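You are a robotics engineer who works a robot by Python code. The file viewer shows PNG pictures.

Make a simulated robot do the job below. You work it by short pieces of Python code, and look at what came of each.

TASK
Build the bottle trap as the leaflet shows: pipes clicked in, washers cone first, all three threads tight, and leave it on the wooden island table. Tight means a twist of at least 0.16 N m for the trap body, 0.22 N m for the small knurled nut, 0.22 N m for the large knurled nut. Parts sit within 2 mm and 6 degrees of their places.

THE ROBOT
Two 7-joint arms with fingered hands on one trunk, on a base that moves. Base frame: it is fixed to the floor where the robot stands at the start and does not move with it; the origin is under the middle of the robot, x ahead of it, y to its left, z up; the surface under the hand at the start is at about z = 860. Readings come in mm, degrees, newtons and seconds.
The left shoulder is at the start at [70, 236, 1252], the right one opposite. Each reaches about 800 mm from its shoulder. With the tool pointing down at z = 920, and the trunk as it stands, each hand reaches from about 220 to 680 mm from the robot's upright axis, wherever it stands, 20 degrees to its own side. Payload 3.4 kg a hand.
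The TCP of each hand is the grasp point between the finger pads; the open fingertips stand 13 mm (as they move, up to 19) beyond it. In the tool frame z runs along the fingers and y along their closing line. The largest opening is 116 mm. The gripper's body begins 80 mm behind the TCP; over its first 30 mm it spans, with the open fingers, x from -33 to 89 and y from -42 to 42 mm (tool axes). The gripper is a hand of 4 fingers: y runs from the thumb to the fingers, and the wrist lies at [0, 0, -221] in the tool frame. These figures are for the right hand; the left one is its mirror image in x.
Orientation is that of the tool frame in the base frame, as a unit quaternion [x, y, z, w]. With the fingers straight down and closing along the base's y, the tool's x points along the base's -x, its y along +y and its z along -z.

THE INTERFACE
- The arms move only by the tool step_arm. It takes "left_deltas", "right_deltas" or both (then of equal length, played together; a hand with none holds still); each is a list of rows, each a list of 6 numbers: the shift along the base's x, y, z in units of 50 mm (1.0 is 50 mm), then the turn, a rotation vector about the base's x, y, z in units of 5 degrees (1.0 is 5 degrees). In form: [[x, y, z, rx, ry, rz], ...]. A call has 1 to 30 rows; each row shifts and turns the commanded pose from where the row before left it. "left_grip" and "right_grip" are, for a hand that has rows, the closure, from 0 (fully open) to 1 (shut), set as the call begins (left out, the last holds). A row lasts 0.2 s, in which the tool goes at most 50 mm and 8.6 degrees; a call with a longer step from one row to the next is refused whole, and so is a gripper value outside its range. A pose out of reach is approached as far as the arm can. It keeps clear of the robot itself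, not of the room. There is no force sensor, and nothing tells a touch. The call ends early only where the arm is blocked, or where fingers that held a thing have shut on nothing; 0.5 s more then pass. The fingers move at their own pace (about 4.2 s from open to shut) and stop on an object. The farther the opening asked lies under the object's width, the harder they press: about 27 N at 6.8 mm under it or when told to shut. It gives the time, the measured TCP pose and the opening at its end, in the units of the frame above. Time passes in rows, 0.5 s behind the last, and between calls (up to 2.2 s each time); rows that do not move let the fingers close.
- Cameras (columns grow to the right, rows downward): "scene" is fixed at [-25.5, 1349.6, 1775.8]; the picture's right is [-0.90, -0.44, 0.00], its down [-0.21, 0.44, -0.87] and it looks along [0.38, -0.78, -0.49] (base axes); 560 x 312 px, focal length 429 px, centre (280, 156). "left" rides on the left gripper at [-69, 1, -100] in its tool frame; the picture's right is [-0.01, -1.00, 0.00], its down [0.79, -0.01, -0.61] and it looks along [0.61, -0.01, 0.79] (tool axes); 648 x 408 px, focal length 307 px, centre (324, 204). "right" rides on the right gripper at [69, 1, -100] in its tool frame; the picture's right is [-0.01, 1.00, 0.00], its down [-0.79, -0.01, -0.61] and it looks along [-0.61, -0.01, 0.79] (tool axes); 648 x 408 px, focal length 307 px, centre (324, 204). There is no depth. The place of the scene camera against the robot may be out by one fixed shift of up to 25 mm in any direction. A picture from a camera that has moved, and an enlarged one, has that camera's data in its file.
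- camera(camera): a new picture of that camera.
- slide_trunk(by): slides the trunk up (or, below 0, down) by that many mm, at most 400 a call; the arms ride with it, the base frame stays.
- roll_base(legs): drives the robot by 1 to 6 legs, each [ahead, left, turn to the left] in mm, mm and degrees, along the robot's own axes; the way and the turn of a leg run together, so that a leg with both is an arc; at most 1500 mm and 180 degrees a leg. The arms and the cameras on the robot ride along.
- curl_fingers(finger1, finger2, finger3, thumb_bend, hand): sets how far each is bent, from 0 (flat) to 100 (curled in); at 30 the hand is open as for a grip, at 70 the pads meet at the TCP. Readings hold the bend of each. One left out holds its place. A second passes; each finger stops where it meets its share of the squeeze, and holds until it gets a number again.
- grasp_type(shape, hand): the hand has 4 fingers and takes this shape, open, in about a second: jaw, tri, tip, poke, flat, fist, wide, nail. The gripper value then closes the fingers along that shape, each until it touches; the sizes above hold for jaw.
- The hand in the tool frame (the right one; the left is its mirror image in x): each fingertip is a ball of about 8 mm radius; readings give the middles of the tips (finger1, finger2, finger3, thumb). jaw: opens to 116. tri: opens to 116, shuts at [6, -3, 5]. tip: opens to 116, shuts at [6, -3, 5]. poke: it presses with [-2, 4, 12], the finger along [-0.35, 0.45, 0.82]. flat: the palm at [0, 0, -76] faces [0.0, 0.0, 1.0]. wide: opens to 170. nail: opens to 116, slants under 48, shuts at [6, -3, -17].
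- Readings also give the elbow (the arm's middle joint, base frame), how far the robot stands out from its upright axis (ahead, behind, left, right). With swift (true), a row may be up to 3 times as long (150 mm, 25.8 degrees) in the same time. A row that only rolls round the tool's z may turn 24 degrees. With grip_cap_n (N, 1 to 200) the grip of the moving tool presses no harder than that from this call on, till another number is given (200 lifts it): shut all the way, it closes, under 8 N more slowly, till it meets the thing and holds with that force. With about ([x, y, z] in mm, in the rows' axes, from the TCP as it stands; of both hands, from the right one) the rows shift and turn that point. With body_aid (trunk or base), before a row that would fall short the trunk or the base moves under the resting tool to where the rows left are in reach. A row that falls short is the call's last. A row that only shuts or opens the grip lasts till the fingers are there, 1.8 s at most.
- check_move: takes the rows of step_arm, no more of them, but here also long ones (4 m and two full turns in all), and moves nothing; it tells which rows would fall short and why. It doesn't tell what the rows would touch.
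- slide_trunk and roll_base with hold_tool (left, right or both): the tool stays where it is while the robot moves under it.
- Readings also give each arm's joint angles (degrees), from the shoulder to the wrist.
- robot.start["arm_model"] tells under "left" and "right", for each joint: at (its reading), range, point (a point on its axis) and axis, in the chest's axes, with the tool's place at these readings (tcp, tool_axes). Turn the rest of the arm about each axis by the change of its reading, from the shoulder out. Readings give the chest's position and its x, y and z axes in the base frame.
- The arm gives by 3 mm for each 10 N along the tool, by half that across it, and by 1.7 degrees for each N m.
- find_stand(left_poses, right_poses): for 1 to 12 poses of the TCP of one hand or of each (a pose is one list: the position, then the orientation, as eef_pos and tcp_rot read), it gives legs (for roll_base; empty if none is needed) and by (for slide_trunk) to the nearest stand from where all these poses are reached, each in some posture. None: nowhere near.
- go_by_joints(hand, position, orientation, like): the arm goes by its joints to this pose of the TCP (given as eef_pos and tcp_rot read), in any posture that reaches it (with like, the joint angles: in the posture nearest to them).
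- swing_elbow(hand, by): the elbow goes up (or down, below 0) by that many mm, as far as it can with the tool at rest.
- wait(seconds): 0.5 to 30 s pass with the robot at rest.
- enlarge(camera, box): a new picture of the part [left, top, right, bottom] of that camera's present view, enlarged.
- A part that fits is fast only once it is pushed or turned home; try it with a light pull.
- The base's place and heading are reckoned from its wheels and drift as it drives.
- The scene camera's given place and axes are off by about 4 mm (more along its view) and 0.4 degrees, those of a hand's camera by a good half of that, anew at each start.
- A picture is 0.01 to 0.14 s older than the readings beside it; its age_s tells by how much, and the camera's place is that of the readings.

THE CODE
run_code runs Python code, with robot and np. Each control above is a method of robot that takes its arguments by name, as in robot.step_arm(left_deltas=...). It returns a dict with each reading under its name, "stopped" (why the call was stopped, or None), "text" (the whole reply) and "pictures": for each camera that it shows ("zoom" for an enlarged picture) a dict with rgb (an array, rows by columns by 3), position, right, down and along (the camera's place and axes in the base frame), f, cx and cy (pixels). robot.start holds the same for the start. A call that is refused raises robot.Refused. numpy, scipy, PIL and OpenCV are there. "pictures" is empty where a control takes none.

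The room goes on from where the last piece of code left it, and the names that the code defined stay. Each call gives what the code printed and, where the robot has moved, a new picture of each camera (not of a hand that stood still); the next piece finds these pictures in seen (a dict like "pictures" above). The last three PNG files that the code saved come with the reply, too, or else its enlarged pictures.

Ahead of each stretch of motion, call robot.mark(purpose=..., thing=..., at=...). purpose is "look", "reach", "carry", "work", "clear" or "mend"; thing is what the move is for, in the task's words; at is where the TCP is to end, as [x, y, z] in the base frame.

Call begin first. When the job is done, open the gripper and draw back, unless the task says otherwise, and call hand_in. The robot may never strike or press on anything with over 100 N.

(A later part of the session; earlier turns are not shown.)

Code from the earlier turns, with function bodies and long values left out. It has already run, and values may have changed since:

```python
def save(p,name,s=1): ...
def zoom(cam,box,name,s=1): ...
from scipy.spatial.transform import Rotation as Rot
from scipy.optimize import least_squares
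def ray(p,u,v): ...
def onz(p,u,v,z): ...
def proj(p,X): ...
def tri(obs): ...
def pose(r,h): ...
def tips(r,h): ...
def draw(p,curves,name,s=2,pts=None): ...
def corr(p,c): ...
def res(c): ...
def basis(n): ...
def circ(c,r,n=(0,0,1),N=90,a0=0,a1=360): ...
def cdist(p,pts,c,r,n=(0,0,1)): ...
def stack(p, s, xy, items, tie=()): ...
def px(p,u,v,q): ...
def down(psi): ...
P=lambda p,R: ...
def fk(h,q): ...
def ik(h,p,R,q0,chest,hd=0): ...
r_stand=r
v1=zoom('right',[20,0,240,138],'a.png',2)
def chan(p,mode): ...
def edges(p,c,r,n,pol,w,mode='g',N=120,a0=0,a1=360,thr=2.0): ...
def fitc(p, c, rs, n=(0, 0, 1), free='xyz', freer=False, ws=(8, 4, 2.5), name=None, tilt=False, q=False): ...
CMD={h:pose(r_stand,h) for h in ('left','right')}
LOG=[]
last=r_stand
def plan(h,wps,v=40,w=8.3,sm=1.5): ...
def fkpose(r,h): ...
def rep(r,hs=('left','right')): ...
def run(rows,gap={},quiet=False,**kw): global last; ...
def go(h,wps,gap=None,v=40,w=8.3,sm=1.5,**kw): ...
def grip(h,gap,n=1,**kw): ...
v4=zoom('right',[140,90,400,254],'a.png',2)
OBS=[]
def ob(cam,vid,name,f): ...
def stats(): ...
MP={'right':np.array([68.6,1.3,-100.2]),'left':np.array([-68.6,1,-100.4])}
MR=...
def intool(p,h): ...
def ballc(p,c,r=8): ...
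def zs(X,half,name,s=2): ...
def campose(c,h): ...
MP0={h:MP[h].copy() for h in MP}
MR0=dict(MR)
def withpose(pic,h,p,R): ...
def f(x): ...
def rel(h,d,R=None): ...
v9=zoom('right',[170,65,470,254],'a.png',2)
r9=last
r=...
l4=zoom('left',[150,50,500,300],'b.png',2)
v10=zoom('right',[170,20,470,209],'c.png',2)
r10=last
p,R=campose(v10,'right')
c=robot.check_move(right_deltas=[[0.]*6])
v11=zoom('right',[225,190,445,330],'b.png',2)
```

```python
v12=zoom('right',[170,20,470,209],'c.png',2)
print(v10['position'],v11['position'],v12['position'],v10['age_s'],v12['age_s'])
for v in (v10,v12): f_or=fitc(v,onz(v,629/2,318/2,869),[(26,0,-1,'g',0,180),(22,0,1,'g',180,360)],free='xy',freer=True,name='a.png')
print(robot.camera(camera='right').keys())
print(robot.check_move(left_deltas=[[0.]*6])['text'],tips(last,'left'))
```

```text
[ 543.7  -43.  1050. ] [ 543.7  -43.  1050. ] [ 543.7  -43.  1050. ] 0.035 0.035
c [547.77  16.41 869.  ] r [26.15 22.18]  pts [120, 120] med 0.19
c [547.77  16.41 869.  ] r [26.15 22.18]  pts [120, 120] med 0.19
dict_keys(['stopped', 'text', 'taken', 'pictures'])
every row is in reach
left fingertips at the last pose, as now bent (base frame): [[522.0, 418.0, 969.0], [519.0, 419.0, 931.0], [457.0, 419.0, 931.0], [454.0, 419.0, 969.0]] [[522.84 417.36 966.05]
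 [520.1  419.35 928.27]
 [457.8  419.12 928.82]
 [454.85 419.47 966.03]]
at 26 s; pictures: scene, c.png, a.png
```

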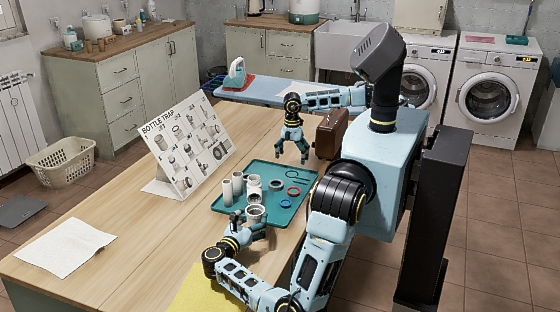

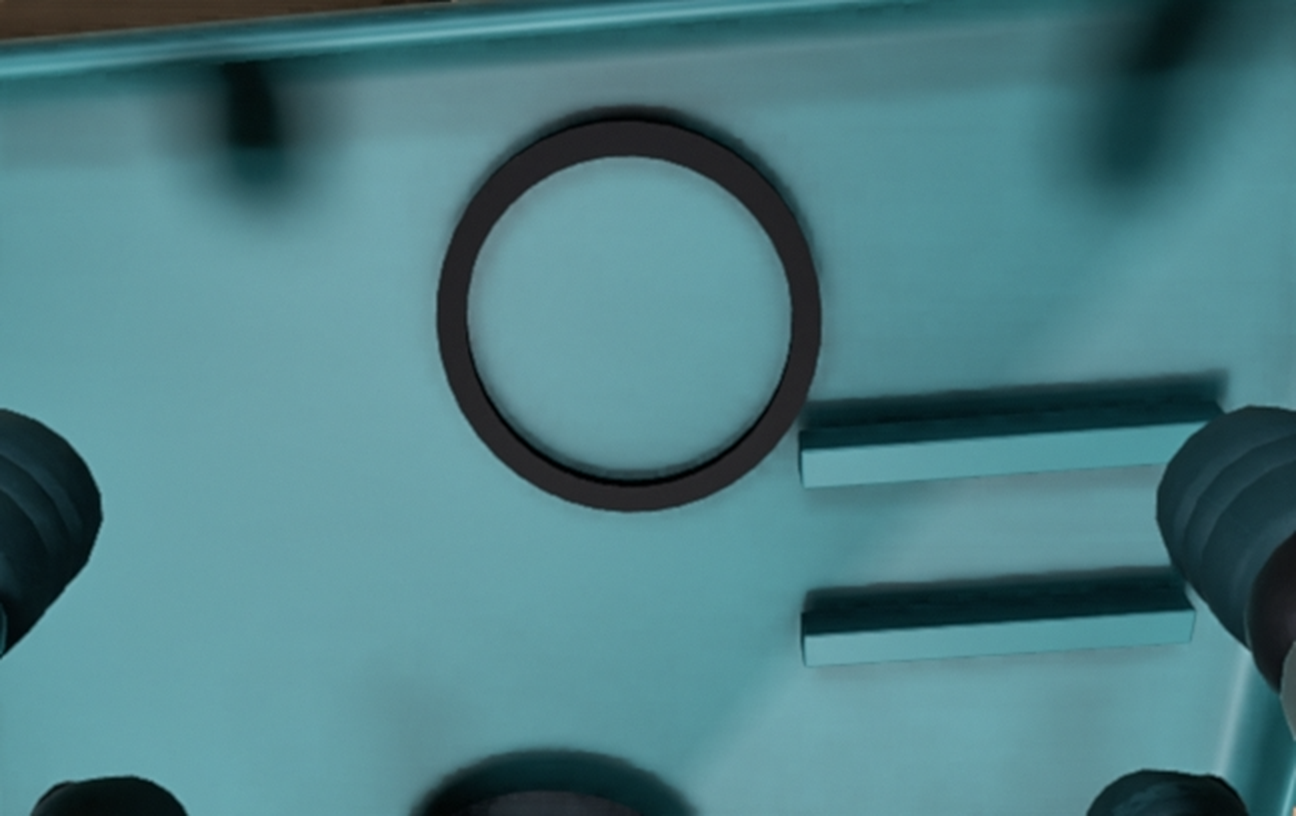

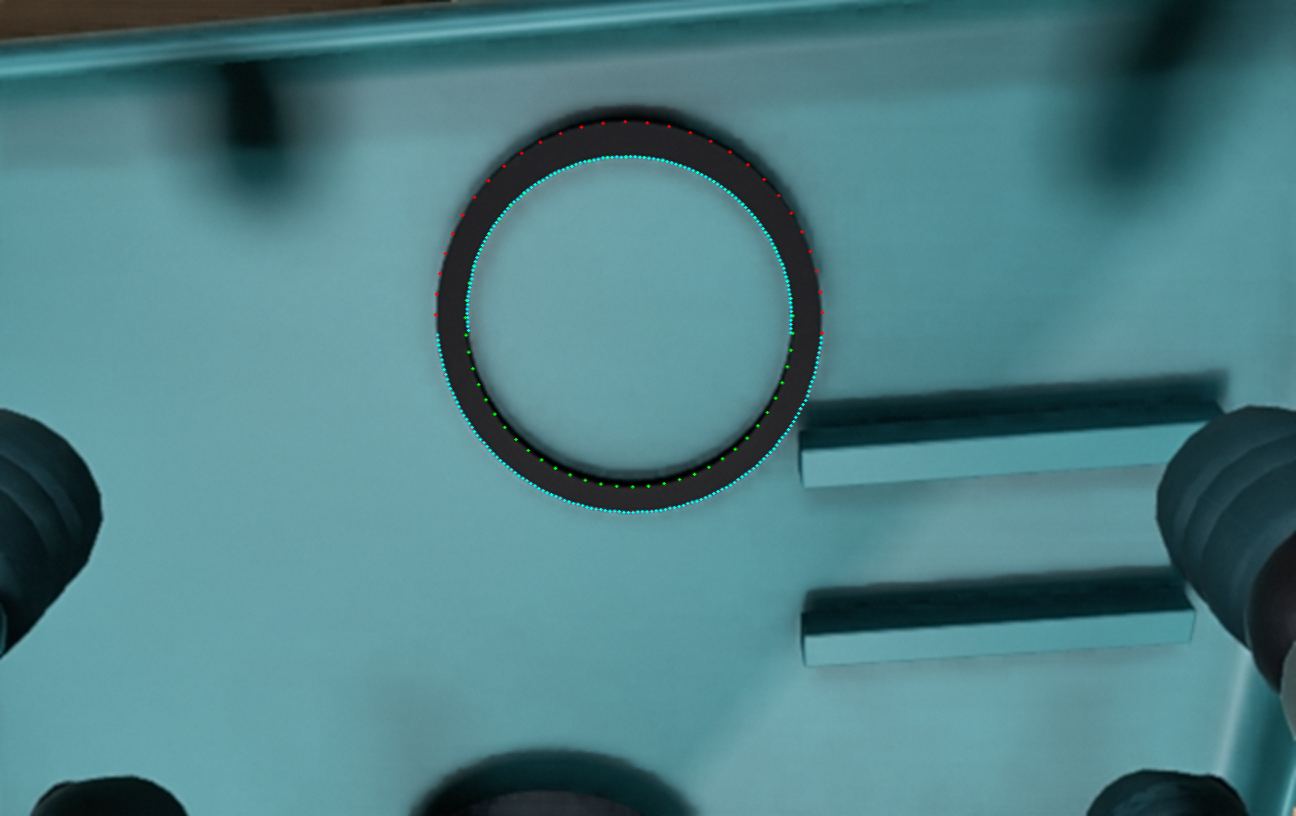

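```python
ob('right','C','or',f_or)
FKO={'right':np.array([-2.5,-.9,1.2]),'left':np.array([-3.1,-1.3,.4])}
def best(r,h,pic=None):
    p,R=pose(r,h);a,b=fkpose(r,h);ps=[p,a-FKO[h]];Rs=[R]
    if pic is not None: c,d=campose(pic,h);ps.append(c);Rs.append(d)
    return np.mean(ps,0),Rot.concatenate(Rs).mean()
VP={('right','A'):best(r_stand,'right',v1),('right','B'):best(LOG[0][1],'right',v4),('right','C'):best(r10,'right',v10),('right','D'):best(r9,'right',v9)}
LP=(np.mean([best(rr,'left')[0] for _,rr in LOG],0),Rot.concatenate([pose(rr,'left')[1] for _,rr in LOG]).mean());VP[('left','B')]=LP;print(LP[0])
ob('right','D','cup2',fitc(withpose(v9,'right',*VP[('right','D')]),VP[('right','D')][0]+[2.2,1.3,5],[(30.4,0,1,'r',-40,40),(30.4,0,0,'r',160,200),(27.0,-1.1,-1,'r',-40,40),(27.0,-1.1,0,'r',80,280)],ws=(6,4,3),name='a.png'))
ob('left','B','cup2',fitc(withpose(l4,'left',*LP),[490,421.5,977.5],[(30.4,0,1,'r',60,120),(30.4,0,1,'b',200,340),(27.0,-1.1,-1,'r',190,350),(28.1,0,-1,'r',60,120)],ws=(6,4,3),name='b.png'))
def ba(pr=True):
    views=sorted({(c,v) for c,v,_,_ in OBS});objs=sorted({o for _,_,o,_ in OBS})
    data=[];rk={}
    for c,v,o,f in OBS:
        for E,R in zip(f['E'],f['R']):
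            if len(E)<10: continue
            key=next((k for k in rk if k[0]==o and abs(k[1]-R)<(0.7 if o.startswith('cup') else 1.4 if o in('red','blue') else 0.9)),None)
            if key is None: key=(o,R);rk[key]=len(rk)
            data.append((views.index((c,v)),objs.index(o),rk[key],E[::max(1,len(E)//20)],f['p'],-1.1 if o.startswith('cup') and abs(R-27)<.3 else 0))
    R0_=np.array([k[1] for k in rk]);C0=np.array([next(f['c'] for _,_,o2,f in OBS if o2==o) for o in objs]);nv=len(views);no=len(objs)
    def un(x): return x[:12].reshape(2,6),x[12:12+6*nv].reshape(-1,6),C0+x[12+6*nv:12+6*nv+3*no].reshape(-1,3),R0_+x[12+6*nv+3*no:]
    def f(x):
        m,vn,C,Rr=un(x);cams=[]
        for i,(h,v) in enumerate(views):
            p,R=VP[(h,v)];R=Rot.from_rotvec(np.radians(vn[i,3:]))*R;k=m[0 if h=='right' else 1]
            cams.append((p+vn[i,:3]+R.apply(MP0[h]+k[:3]),(R*Rot.from_rotvec(np.radians(k[3:]))*MR0[h]).as_matrix()))
        r=[]
        for vi,oi,ri,E,pic,dz in data:
            o,M=cams[vi];d=np.c_[(E[:,0]-pic['cx'])/pic['f'],(E[:,1]-pic['cy'])/pic['f'],np.ones(len(E))]@M.T
            X=o+d*((C[oi,2]+dz-o[2])/d[:,2])[:,None];e=X[:,:2]-C[oi,:2];L=np.linalg.norm(e,axis=1);u=e/L[:,None]
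            wgt=1/np.sqrt(1+((d[:,:2]*u).sum(1)/d[:,2])**2);z=(L-Rr[ri])*wgt/.3;r.append(np.sign(z)*np.sqrt(2*np.log1p(z*z/2)))
        r+= [m[:,:3].ravel()/2,m[:,3:].ravel()/.2,vn[:,:3].ravel()/.6,vn[:,3:].ravel()/.07,[(m[0,1]-1.7)/.6,(m[1,1]+1.2)/.6]]
        return np.concatenate(r)
    so=least_squares(f,np.zeros(12+6*nv+3*no+len(rk)));m,vn,C,Rr=un(so.x)
    sd=np.sqrt(np.diag(np.linalg.inv(so.jac.T@so.jac)))
    if pr:
        print('mount',m,'sd',sd[:12]);print(dict(zip(views,vn.round(2).tolist())))
        for i,o in enumerate(objs): print(o,C[i],[round(Rr[j],2) for k,j in rk.items() if k[0]==o],sd[12+6*nv+3*i:][:3])
    for i,h in enumerate(('right','left')): MP[h]=MP0[h]+m[i,:3];MR[h]=Rot.from_rotvec(np.radians(m[i,3:]))*MR0[h]
    return dict(zip(objs,C))
POS=ba()
r=robot.grasp_type(shape='nail',hand='right');last=r;rep(r,('right',));print(r['right_fingertips'],r['right_bend'])
```

```text
[488.71 424.41 948.23]
c [489.58 422.34 976.85] r [30.4 30.4 27.  27. ]  pts [120, 120, 116, 101] med 0.45
c [490.48 420.19 977.05] r [30.4 30.4 27.  28.1]  pts [120, 119, 120, 120] med 0.25
mount [[-1.73  1.91  0.03 -0.    0.14 -0.11]
 [-0.05 -1.27  1.22  0.04 -0.   -0.06]] sd [0.58 0.46 1.48 0.09 0.08 0.1  1.48 0.51 1.09 0.1  0.1  0.1 ]
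{('left', 'B'): [-0.18, -0.11, 0.01, 0.0, 0.0, -0.0], ('right', 'A'): [0.38, 0.18, -0.13, -0.0, -0.02, 0.0], ('right', 'B'): [-0.31, -0.18, 0.35, 0.01, 0.01, 0.01], ('right', 'C'): [0.05, 0.14, -0.11, -0.04, -0.01, -0.01], ('right', 'D'): [0.06, -0.04, -0.12, 0.01, -0.0, -0.0]}
bd [ 571.32  271.01 1217.35] [np.float64(0.0), np.float64(0.0)] [ 1.92  2.74 16.87]
blue [478.18 218.84 879.86] [np.float64(22.1), np.float64(16.35)] [0.55 0.59 1.55]
bn [561.3  128.01 883.5 ] [np.float64(30.01), np.float64(20.48)] [0.48 0.5  1.56]
cup [ 602.42  -16.97 1075.27] [np.float64(0.0), np.float64(0.0)] [4.27 3.4  7.17]
cup2 [488.89 420.19 977.61] [np.float64(29.95), np.float64(26.8), np.float64(27.76)] [0.55 0.64 1.57]
or [ 540.65  -41.24 1050.9 ] [np.float64(0.0), np.float64(0.0)] [ 1.43 17.41 53.8 ]
p1 [661.72 306.64 965.46] [np.float64(15.51), np.float64(13.59)] [0.49 0.57 1.5 ]
p2 [667.41 226.68 950.47] [np.float64(19.41), np.float64(17.62)] [0.44 0.49 1.52]
red [483.4  138.05 879.87] [np.float64(26.26), np.float64(20.4)] [0.58 0.53 1.56]
sn [681.33 136.5  883.27] [np.float64(26.12), np.float64(16.48)] [0.46 0.51 1.58]
t 26.5 stopped: None
right pos [542.7  25.7 951.2] err [-2.3  0.7  6.2] rot err [-0.16  0.16  0.24] gap 114.5 q [69, 71, -78, 98, -98, 83, 26]
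[[18.8, 65.4, 4.8], [-19.1, 65.7, 4.4], [-19.5, -65.4, 4.8], [18.7, -65.2, 3.4]] [30.0, 30.0, 30.0, 31.0]
at 27 s; pictures: scene, right, a.png, b.png
```

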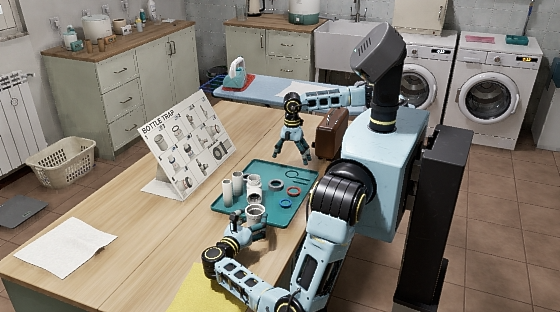

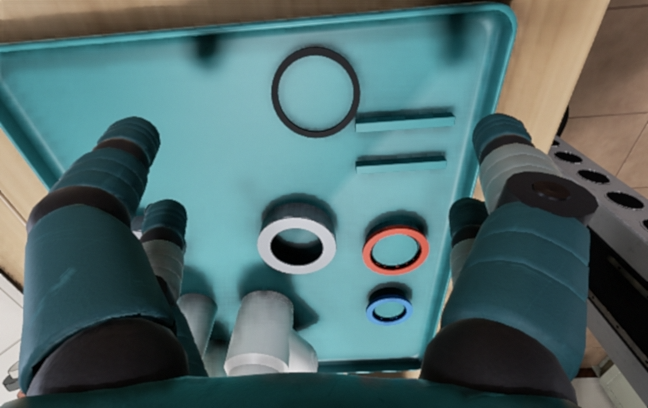

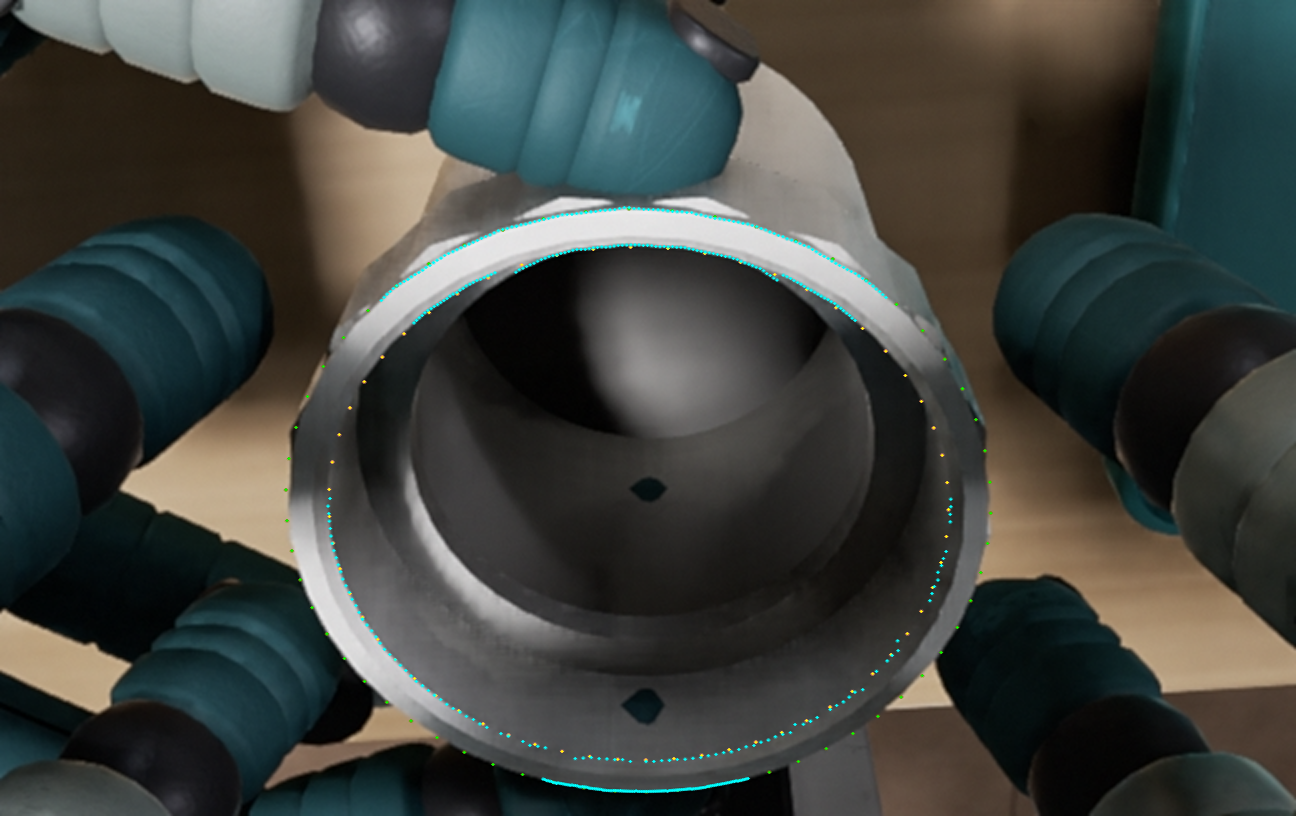

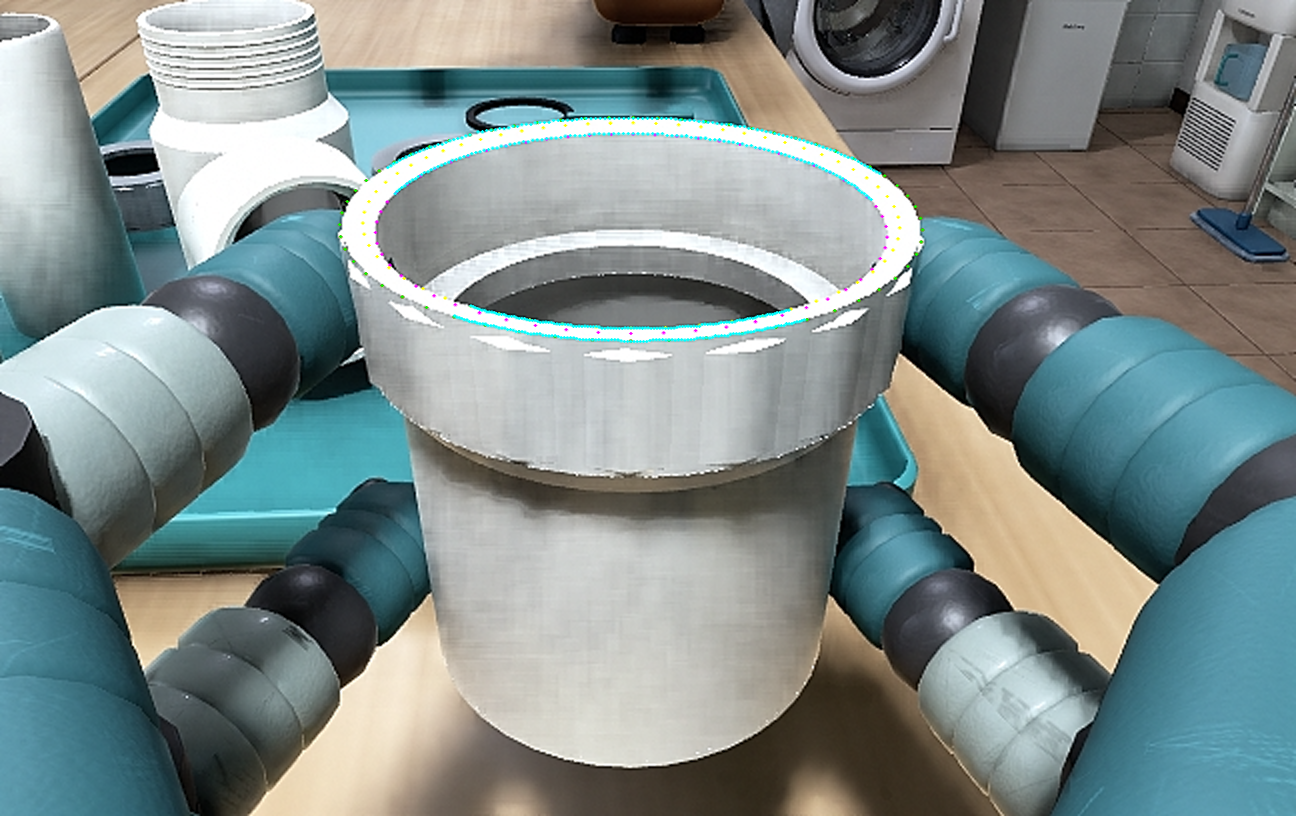

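```python
def cur(pic,h='right',r=None):
    r=r or last
    return withpose(pic,h,*best(r,h,pic))
c10=withpose(v10,'right',*VP[('right','C')])
f_or=fitc(c10,[546,16.4,870],[(26,0,-1,'g',0,180),(22,0,1,'g',180,360)],free='xy',freer=True,ws=(12,6,3))
print('rails',[onz(c10,u/2,v/2,876) for u,v in ((801,449),(805,487),(803,637),(808,667),(1190,640))],'wall',onz(c10,315,16,878))
robot.mark(purpose='reach',thing='O-ring',at=[546,25,872])
r=go('right',[([547.5,26,900],down(86))],gap=62,v=6);print(r['right_fingertips'],r['right_bend']);print(tips(r,'right'))
s=zs([546,20,900],20,'a.png')
```

```text
c [544.85  17.22 870.  ] r [26.11 22.12]  pts [120, 120] med 0.17
rails [array([521.27,  31.19, 876.  ]), array([520.37,  36.8 , 876.  ]), array([519.19,  61.15, 876.  ]), array([518.09,  66.49, 876.  ]), array([460.09,  61.97, 876.  ])] wall [543.97 -19.57 878.  ]
t 28.9 stopped: None
right pos [543.7  25.7 900.7] err [-3.8 -0.3  0.7] rot err [0.01 0.16 0.11] gap 62.2 q [66, 68, -83, 94, -100, 76, 30]
[[18.8, 38.4, -3.8], [-18.8, 39.0, -3.9], [-19.6, -38.8, -4.0], [18.7, -39.0, -3.8]] [49.0, 49.0, 49.0, 48.0]
[[504.12   9.55 904.61]
 [506.08  47.1  904.71]
 [583.75  42.62 904.59]
 [581.35   4.4  904.39]]
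at 29 s; pictures: scene, right, a.png
```

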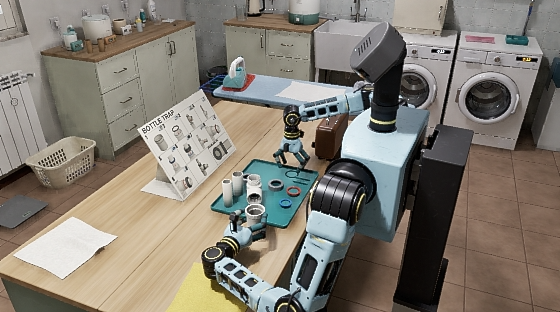

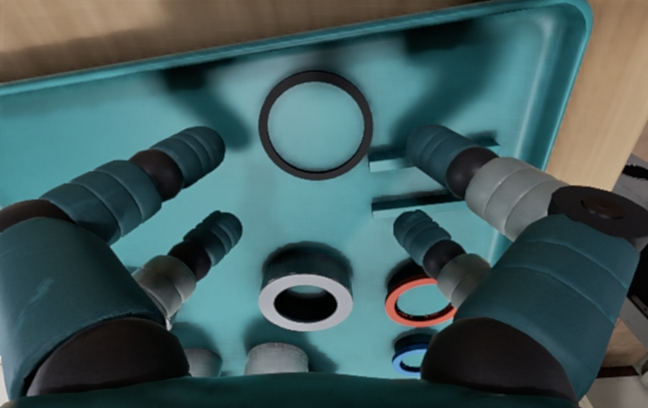

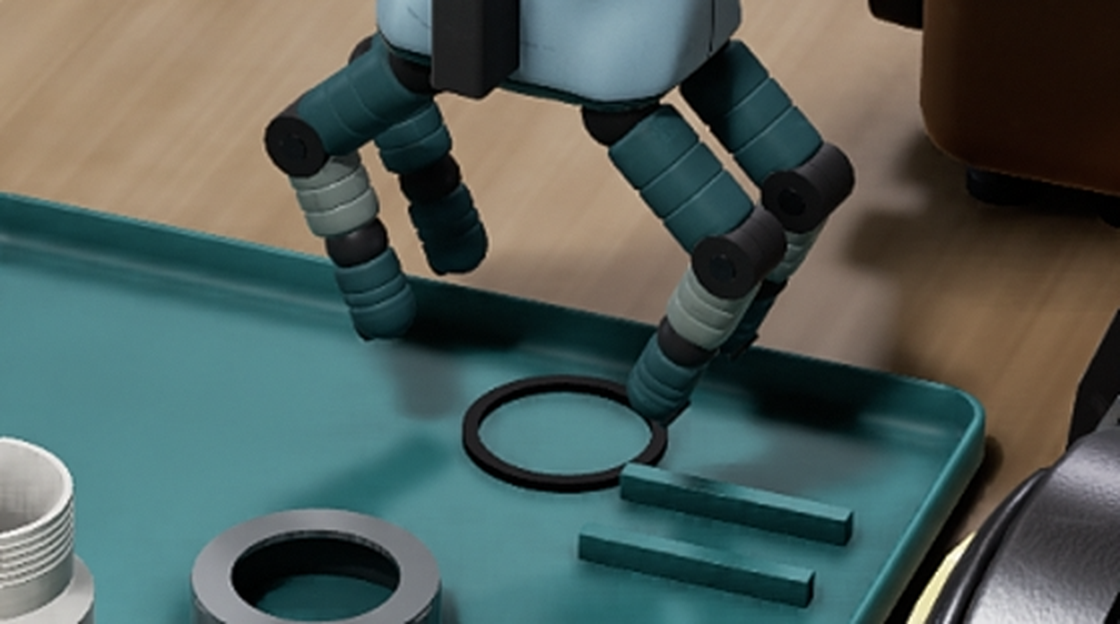

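```python
def aim(h,p,R=None,v=None):
    w=(CMD[h][0]+np.array(p,float)-best(last,h)[0],R)
    return w+(v,) if v else w
robot.mark(purpose='reach',thing='O-ring',at=[546,21,857])
r=go('right',[aim('right',[545.7,20.6,873],down(77))],gap=47,v=6);print(r['right_fingertips'],r['right_bend']);print(tips(r,'right'))
s=zs([546,20,890],16,'a.png')
v=cur(zoom('right',[150,60,500,280],'b.png',2));print(best(r,'right',v))
f=fitc(v,[545,17,870],[(26.1,0,-1,'g',0,180),(22.1,0,1,'g',180,360)],free='xyz',ws=(12,6,3))
T=tips(r,'right');draw(v,[circ([t[0],t[1],874],8) for t in T]+[ballc(v,t) for t in T],'b.png')
```

```text
t 30.6 stopped: None
right pos [546.2  19.2 875.5] err [-3.01 -1.57  2.93] rot err [ 0.5   0.11 -0.07] gap 46.5 q [63, 66, -83, 90, -101, 72, 37]
[[18.9, 28.0, -13.4], [-19.1, 27.7, -14.1], [-19.3, -28.1, -13.9], [18.7, -28.3, -14.6]] [58.0, 58.0, 58.0, 48.0]
[[514.68   7.01 888.85]
 [523.56  43.95 889.86]
 [577.96  31.52 889.45]
 [569.56  -5.54 889.84]]
(array([545.78,  20.24, 874.87]), Rotation.from_matrix(array([[-0.22, -0.97, -0.  ],
                            [-0.97,  0.22,  0.01],
                            [-0.01,  0.  , -1.  ]])))
c [544.67  16.18 869.71] r [26.1 22.1]  pts [108, 112] med 0.12
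at 31 s; pictures: scene, right, a.png, b.png
```

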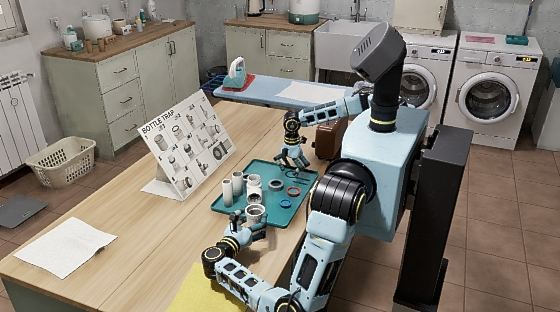

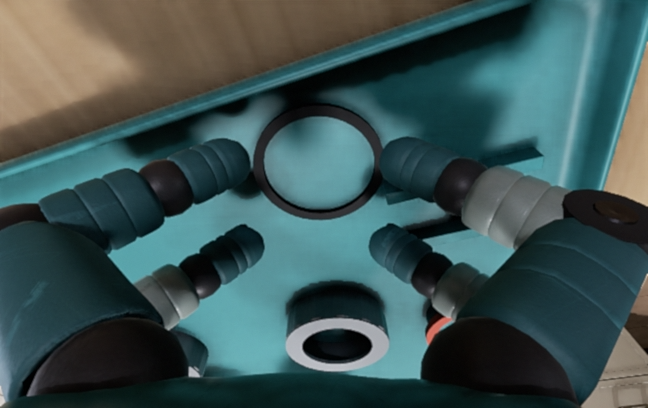

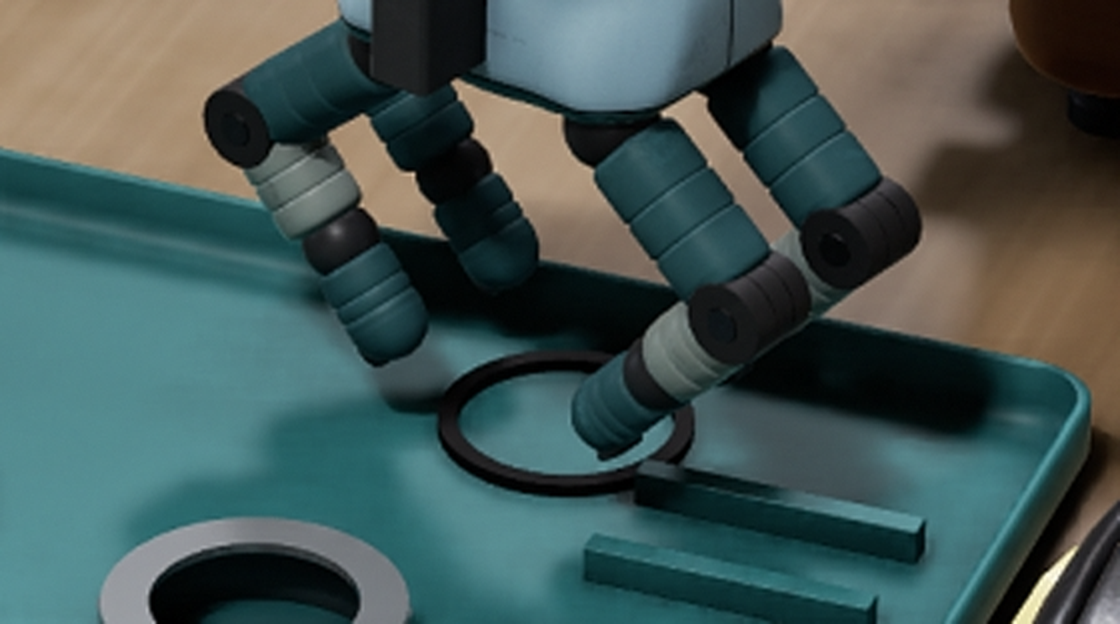

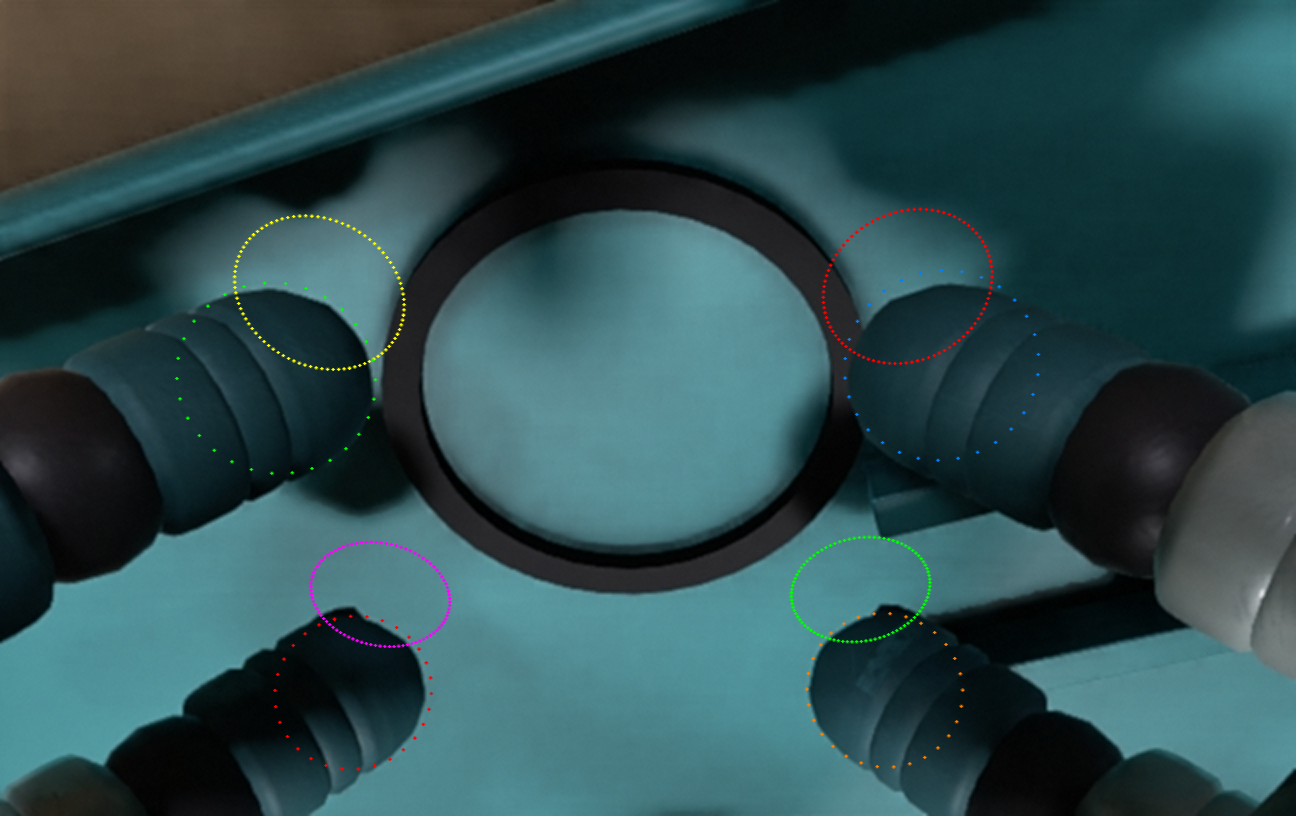

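```python
r=go('right',[rel('right',[-0.3,-0.6,-15.8],down(75))],v=5);print(tips(r,'right'),best(r,'right')[0])
s=zs([546,20,880],16,'a.png')
v=cur(zoom('right',[150,60,500,280],'b.png',2))
f=fitc(v,[545,16.5,870],[(26.1,0,-1,'g',60,120),(22.1,0,1,'g',180,360)],free='xyz',ws=(12,6,3));print(best(r,'right',v)[0])
```

```text
t 32.0 stopped: None
right pos [547.7  19.4 860.3] err [-1.21 -0.77  3.53] rot err [ 0.34  0.12 -0.11] gap 45.9 q [62, 65, -83, 88, -101, 70, 38]
[[515.77   8.37 873.7 ]
 [525.97  44.98 874.6 ]
 [579.89  30.62 874.2 ]
 [570.17  -6.12 874.7 ]] [547.89  19.45 859.97]
c [544.81  17.19 869.58] r [26.1 22.1]  pts [120, 104] med 0.18
[547.38  20.15 859.73]
at 32 s; pictures: scene, right, a.png, b.png
```

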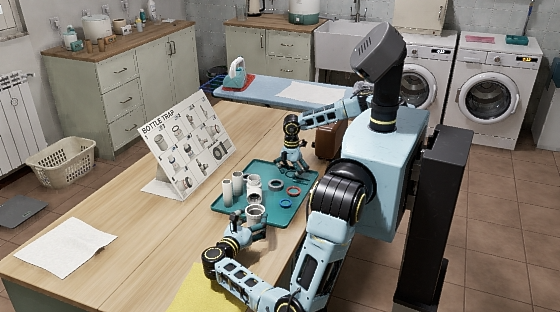

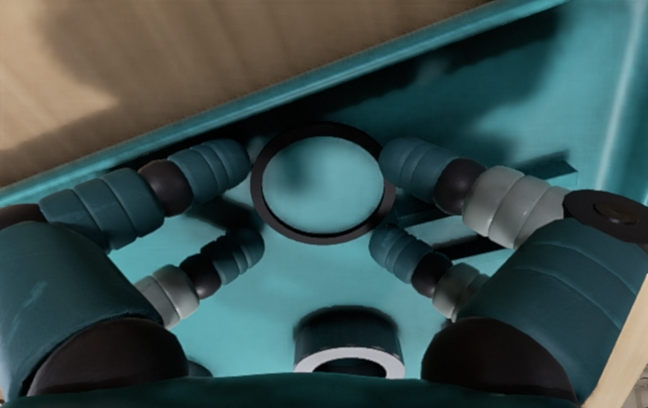

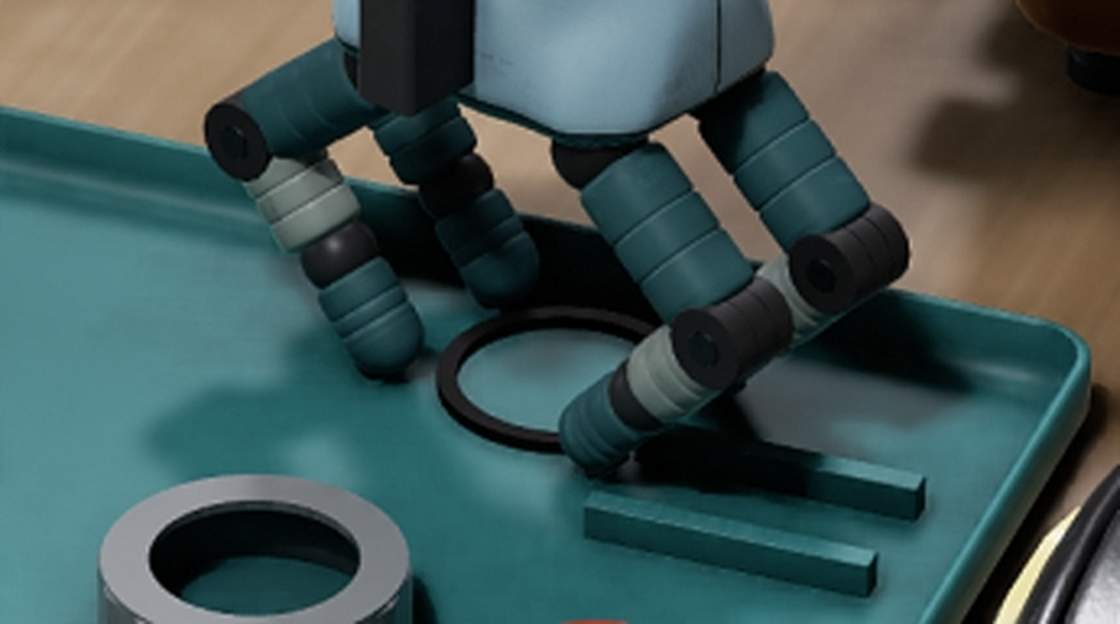

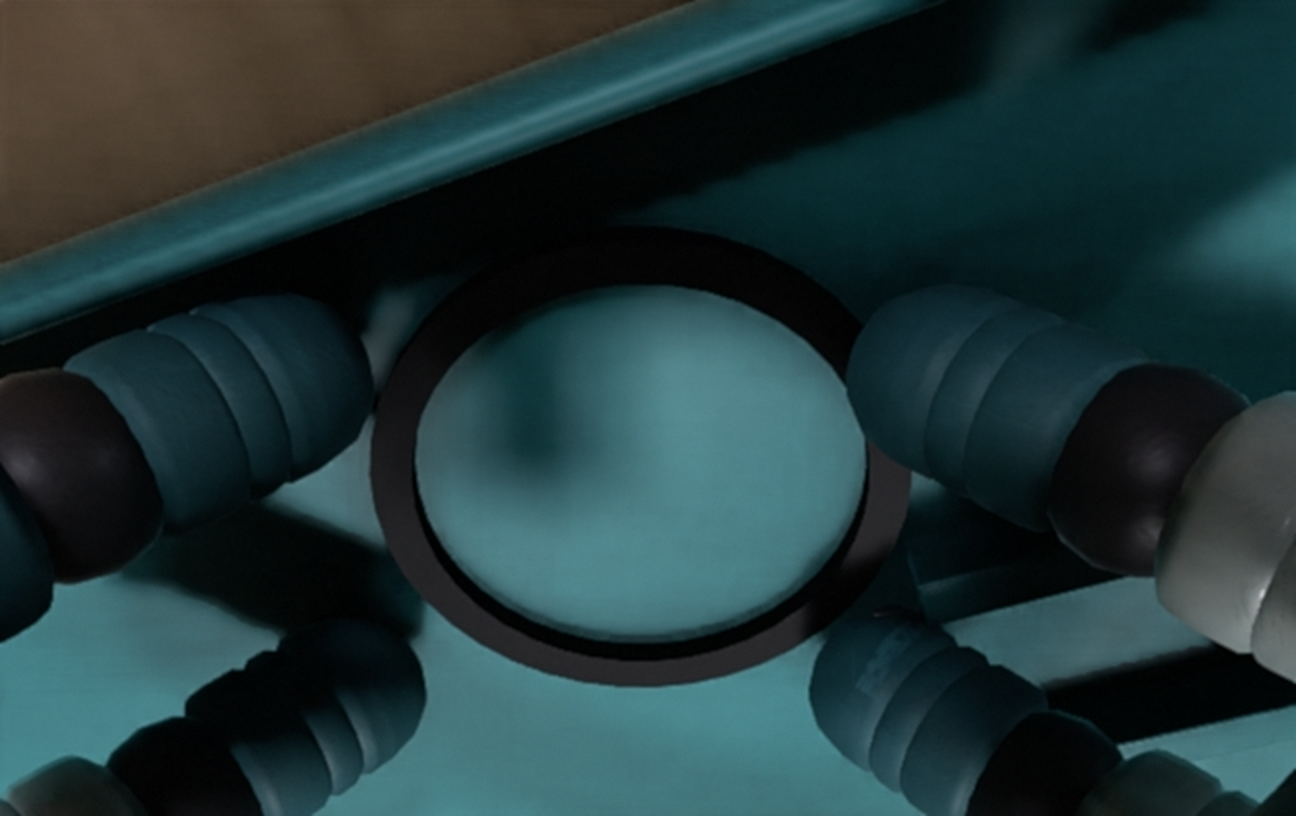

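```python
r=run({'right':plan('right',[rel('right',[-0.8,0,-1.8])])+[[0.]*6]*5},{'right':0},grip_cap_n=5);print(r['right_fingertips'])
def ringfit(name):
    v=intool(zoom('right',[150,60,500,280],name,2),'right')
    return fitc(v,[2,0,-9.8],[(26.1,0,-1,'g',150,210),(22.1,0,1,'g',-80,80)],free='xyz',ws=(12,6,3),tilt=True,name=name)
f=ringfit('a.png')
if 25<r['right_finger_gap']<45:
    robot.mark(purpose='carry',thing='O-ring',at=[489,420,973])
    r=go('right',[rel('right',[0,0,26])],v=8);print(r['right_fingertips']);f=ringfit('b.png')
s=zs([546,20,890],16,'c.png')
```

```text
t 33.3 stopped: None
right pos [546.8  19.6 856. ] err [-1.31 -0.57  1.03] rot err [ 0.27  0.21 -0.11] gap 29.1 q [61, 65, -84, 88, -101, 70, 38]
[[19.5, 23.8, -17.3], [-19.3, 23.7, -17.0], [-18.5, -23.1, -17.2], [19.2, -22.6, -17.2]]
c [  0.5    0.43 -11.96] r [26.1 22.1] ('n', [-0.011, -0.009, 1.0]) pts [120, 83] med 0.14
t 34.9 stopped: None
right pos [546.3  19.8 883. ] err [-1.81 -0.37  2.03] rot err [ 0.27  0.21 -0.11] gap 29.7 q [63, 67, -82, 91, -100, 74, 39]
[[19.5, 23.8, -17.3], [-19.3, 23.7, -17.0], [-18.5, -23.1, -17.2], [19.2, -22.6, -17.2]]
c [-4.58 -0.5  -2.14] r [26.1 22.1] ('n', [-0.045, 0.012, 0.999]) pts [120, 92] med 0.2
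at 35 s; pictures: scene, right, a.png, b.png, c.png
```

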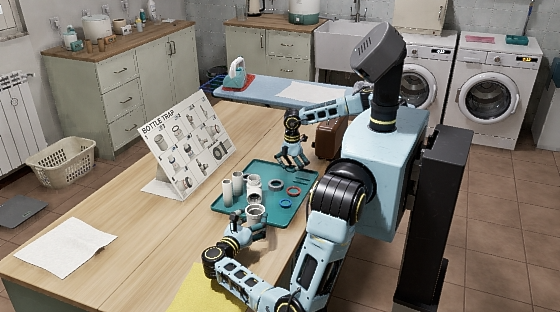

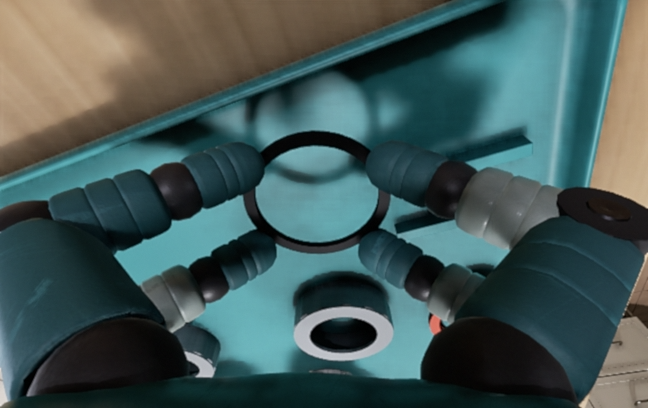

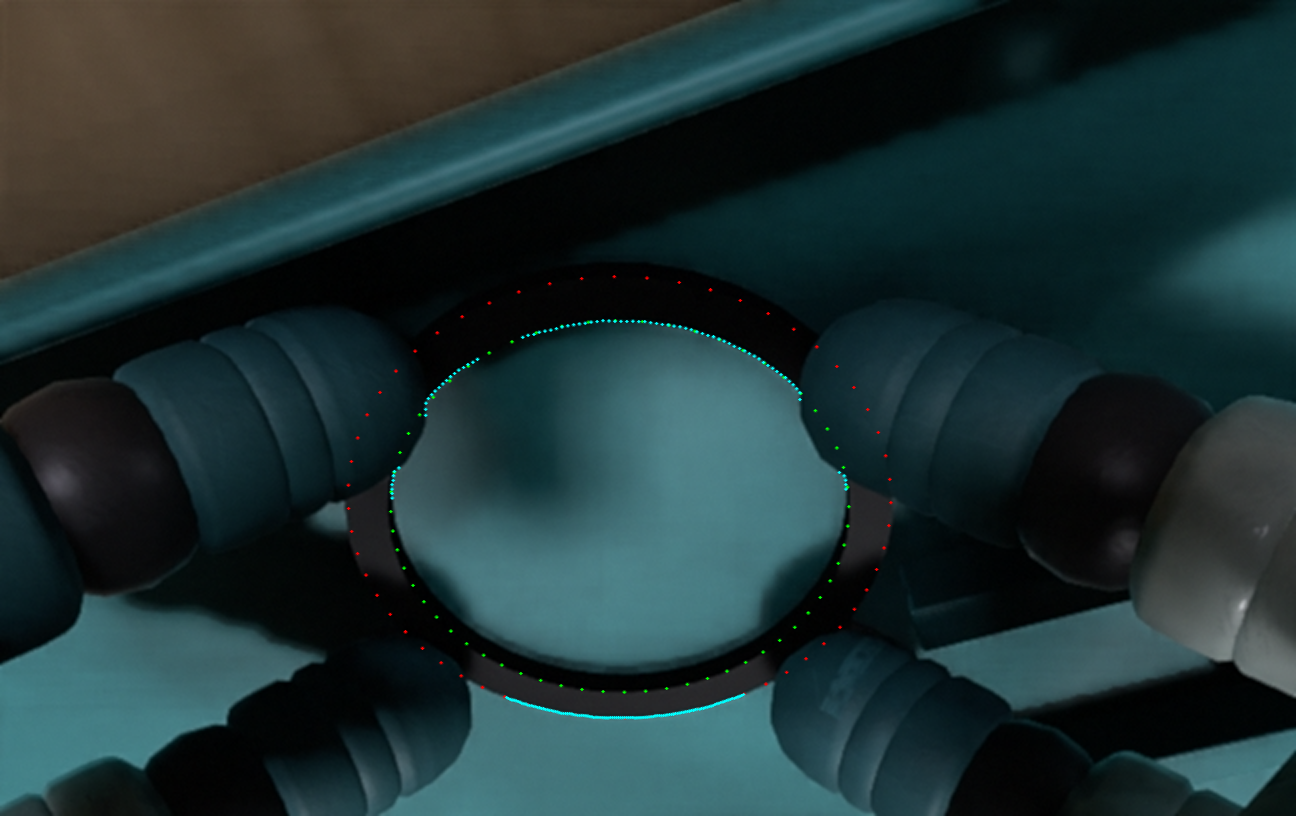

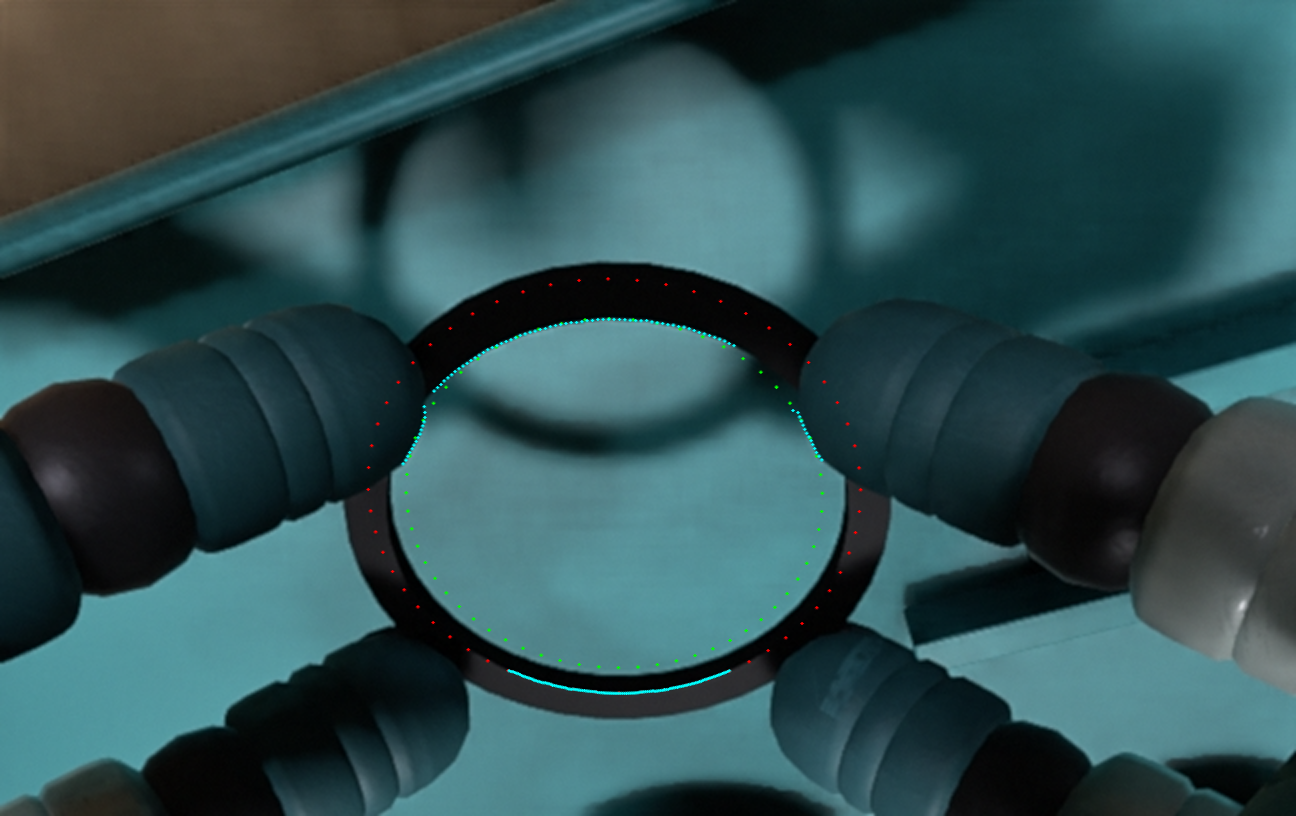

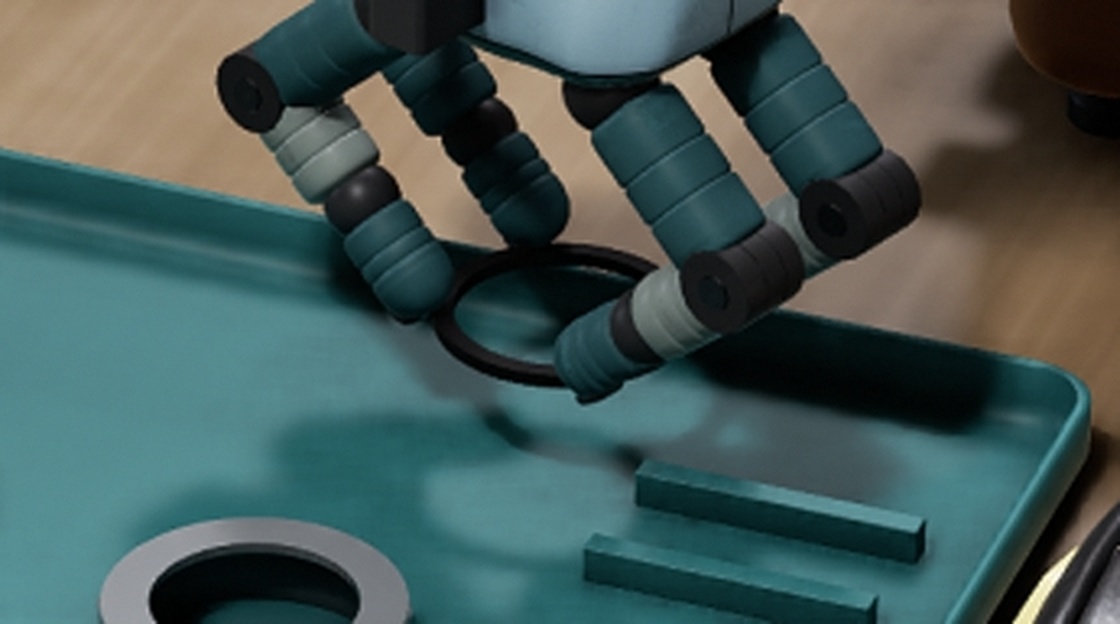

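```python
r=go('right',[([535,90,1000],down(80)),([494,390,1015],down(90)),([491.2,420.6,1002],None),([491.2,420.6,978],None,12)],v=38)
v=cur(zoom('right',[150,60,500,280],'a.png',2));bp=best(r,'right',v);print(bp[0])
l=withpose(zoom('left',[170,20,470,209],'b.png',2),'left',*LP)
fr=fitc(intool(v,'right'),[.5,.4,-12],[(26.1,0,-1,'g',155,205),(22.1,0,1,'g',-40,40),(26.1,0,-1,'g',80,100),(26.1,0,-1,'g',260,280)],ws=(4,3),tilt=True,name='a.png')
print(bp[0]+bp[1].apply(fr['c']))
```

```text
t 39.6 stopped: None
right pos [490.4 417.  979.8] err [-0.8 -3.6  1.8] rot err [0.24 0.08 0.  ] gap 30.6 q [77, 16, -85, 99, -103, 93, 82]
[489.25 418.28 979.82]
c [  1.03  -0.05 -13.15] r [26.1 22.1 26.1 26.1] ('n', [-0.007, 0.008, 1.0]) pts [4, 48, 61, 110] med 0.12
[489.32 417.21 992.97]
at 40 s; pictures: scene, right, left, b.png, a.png
```

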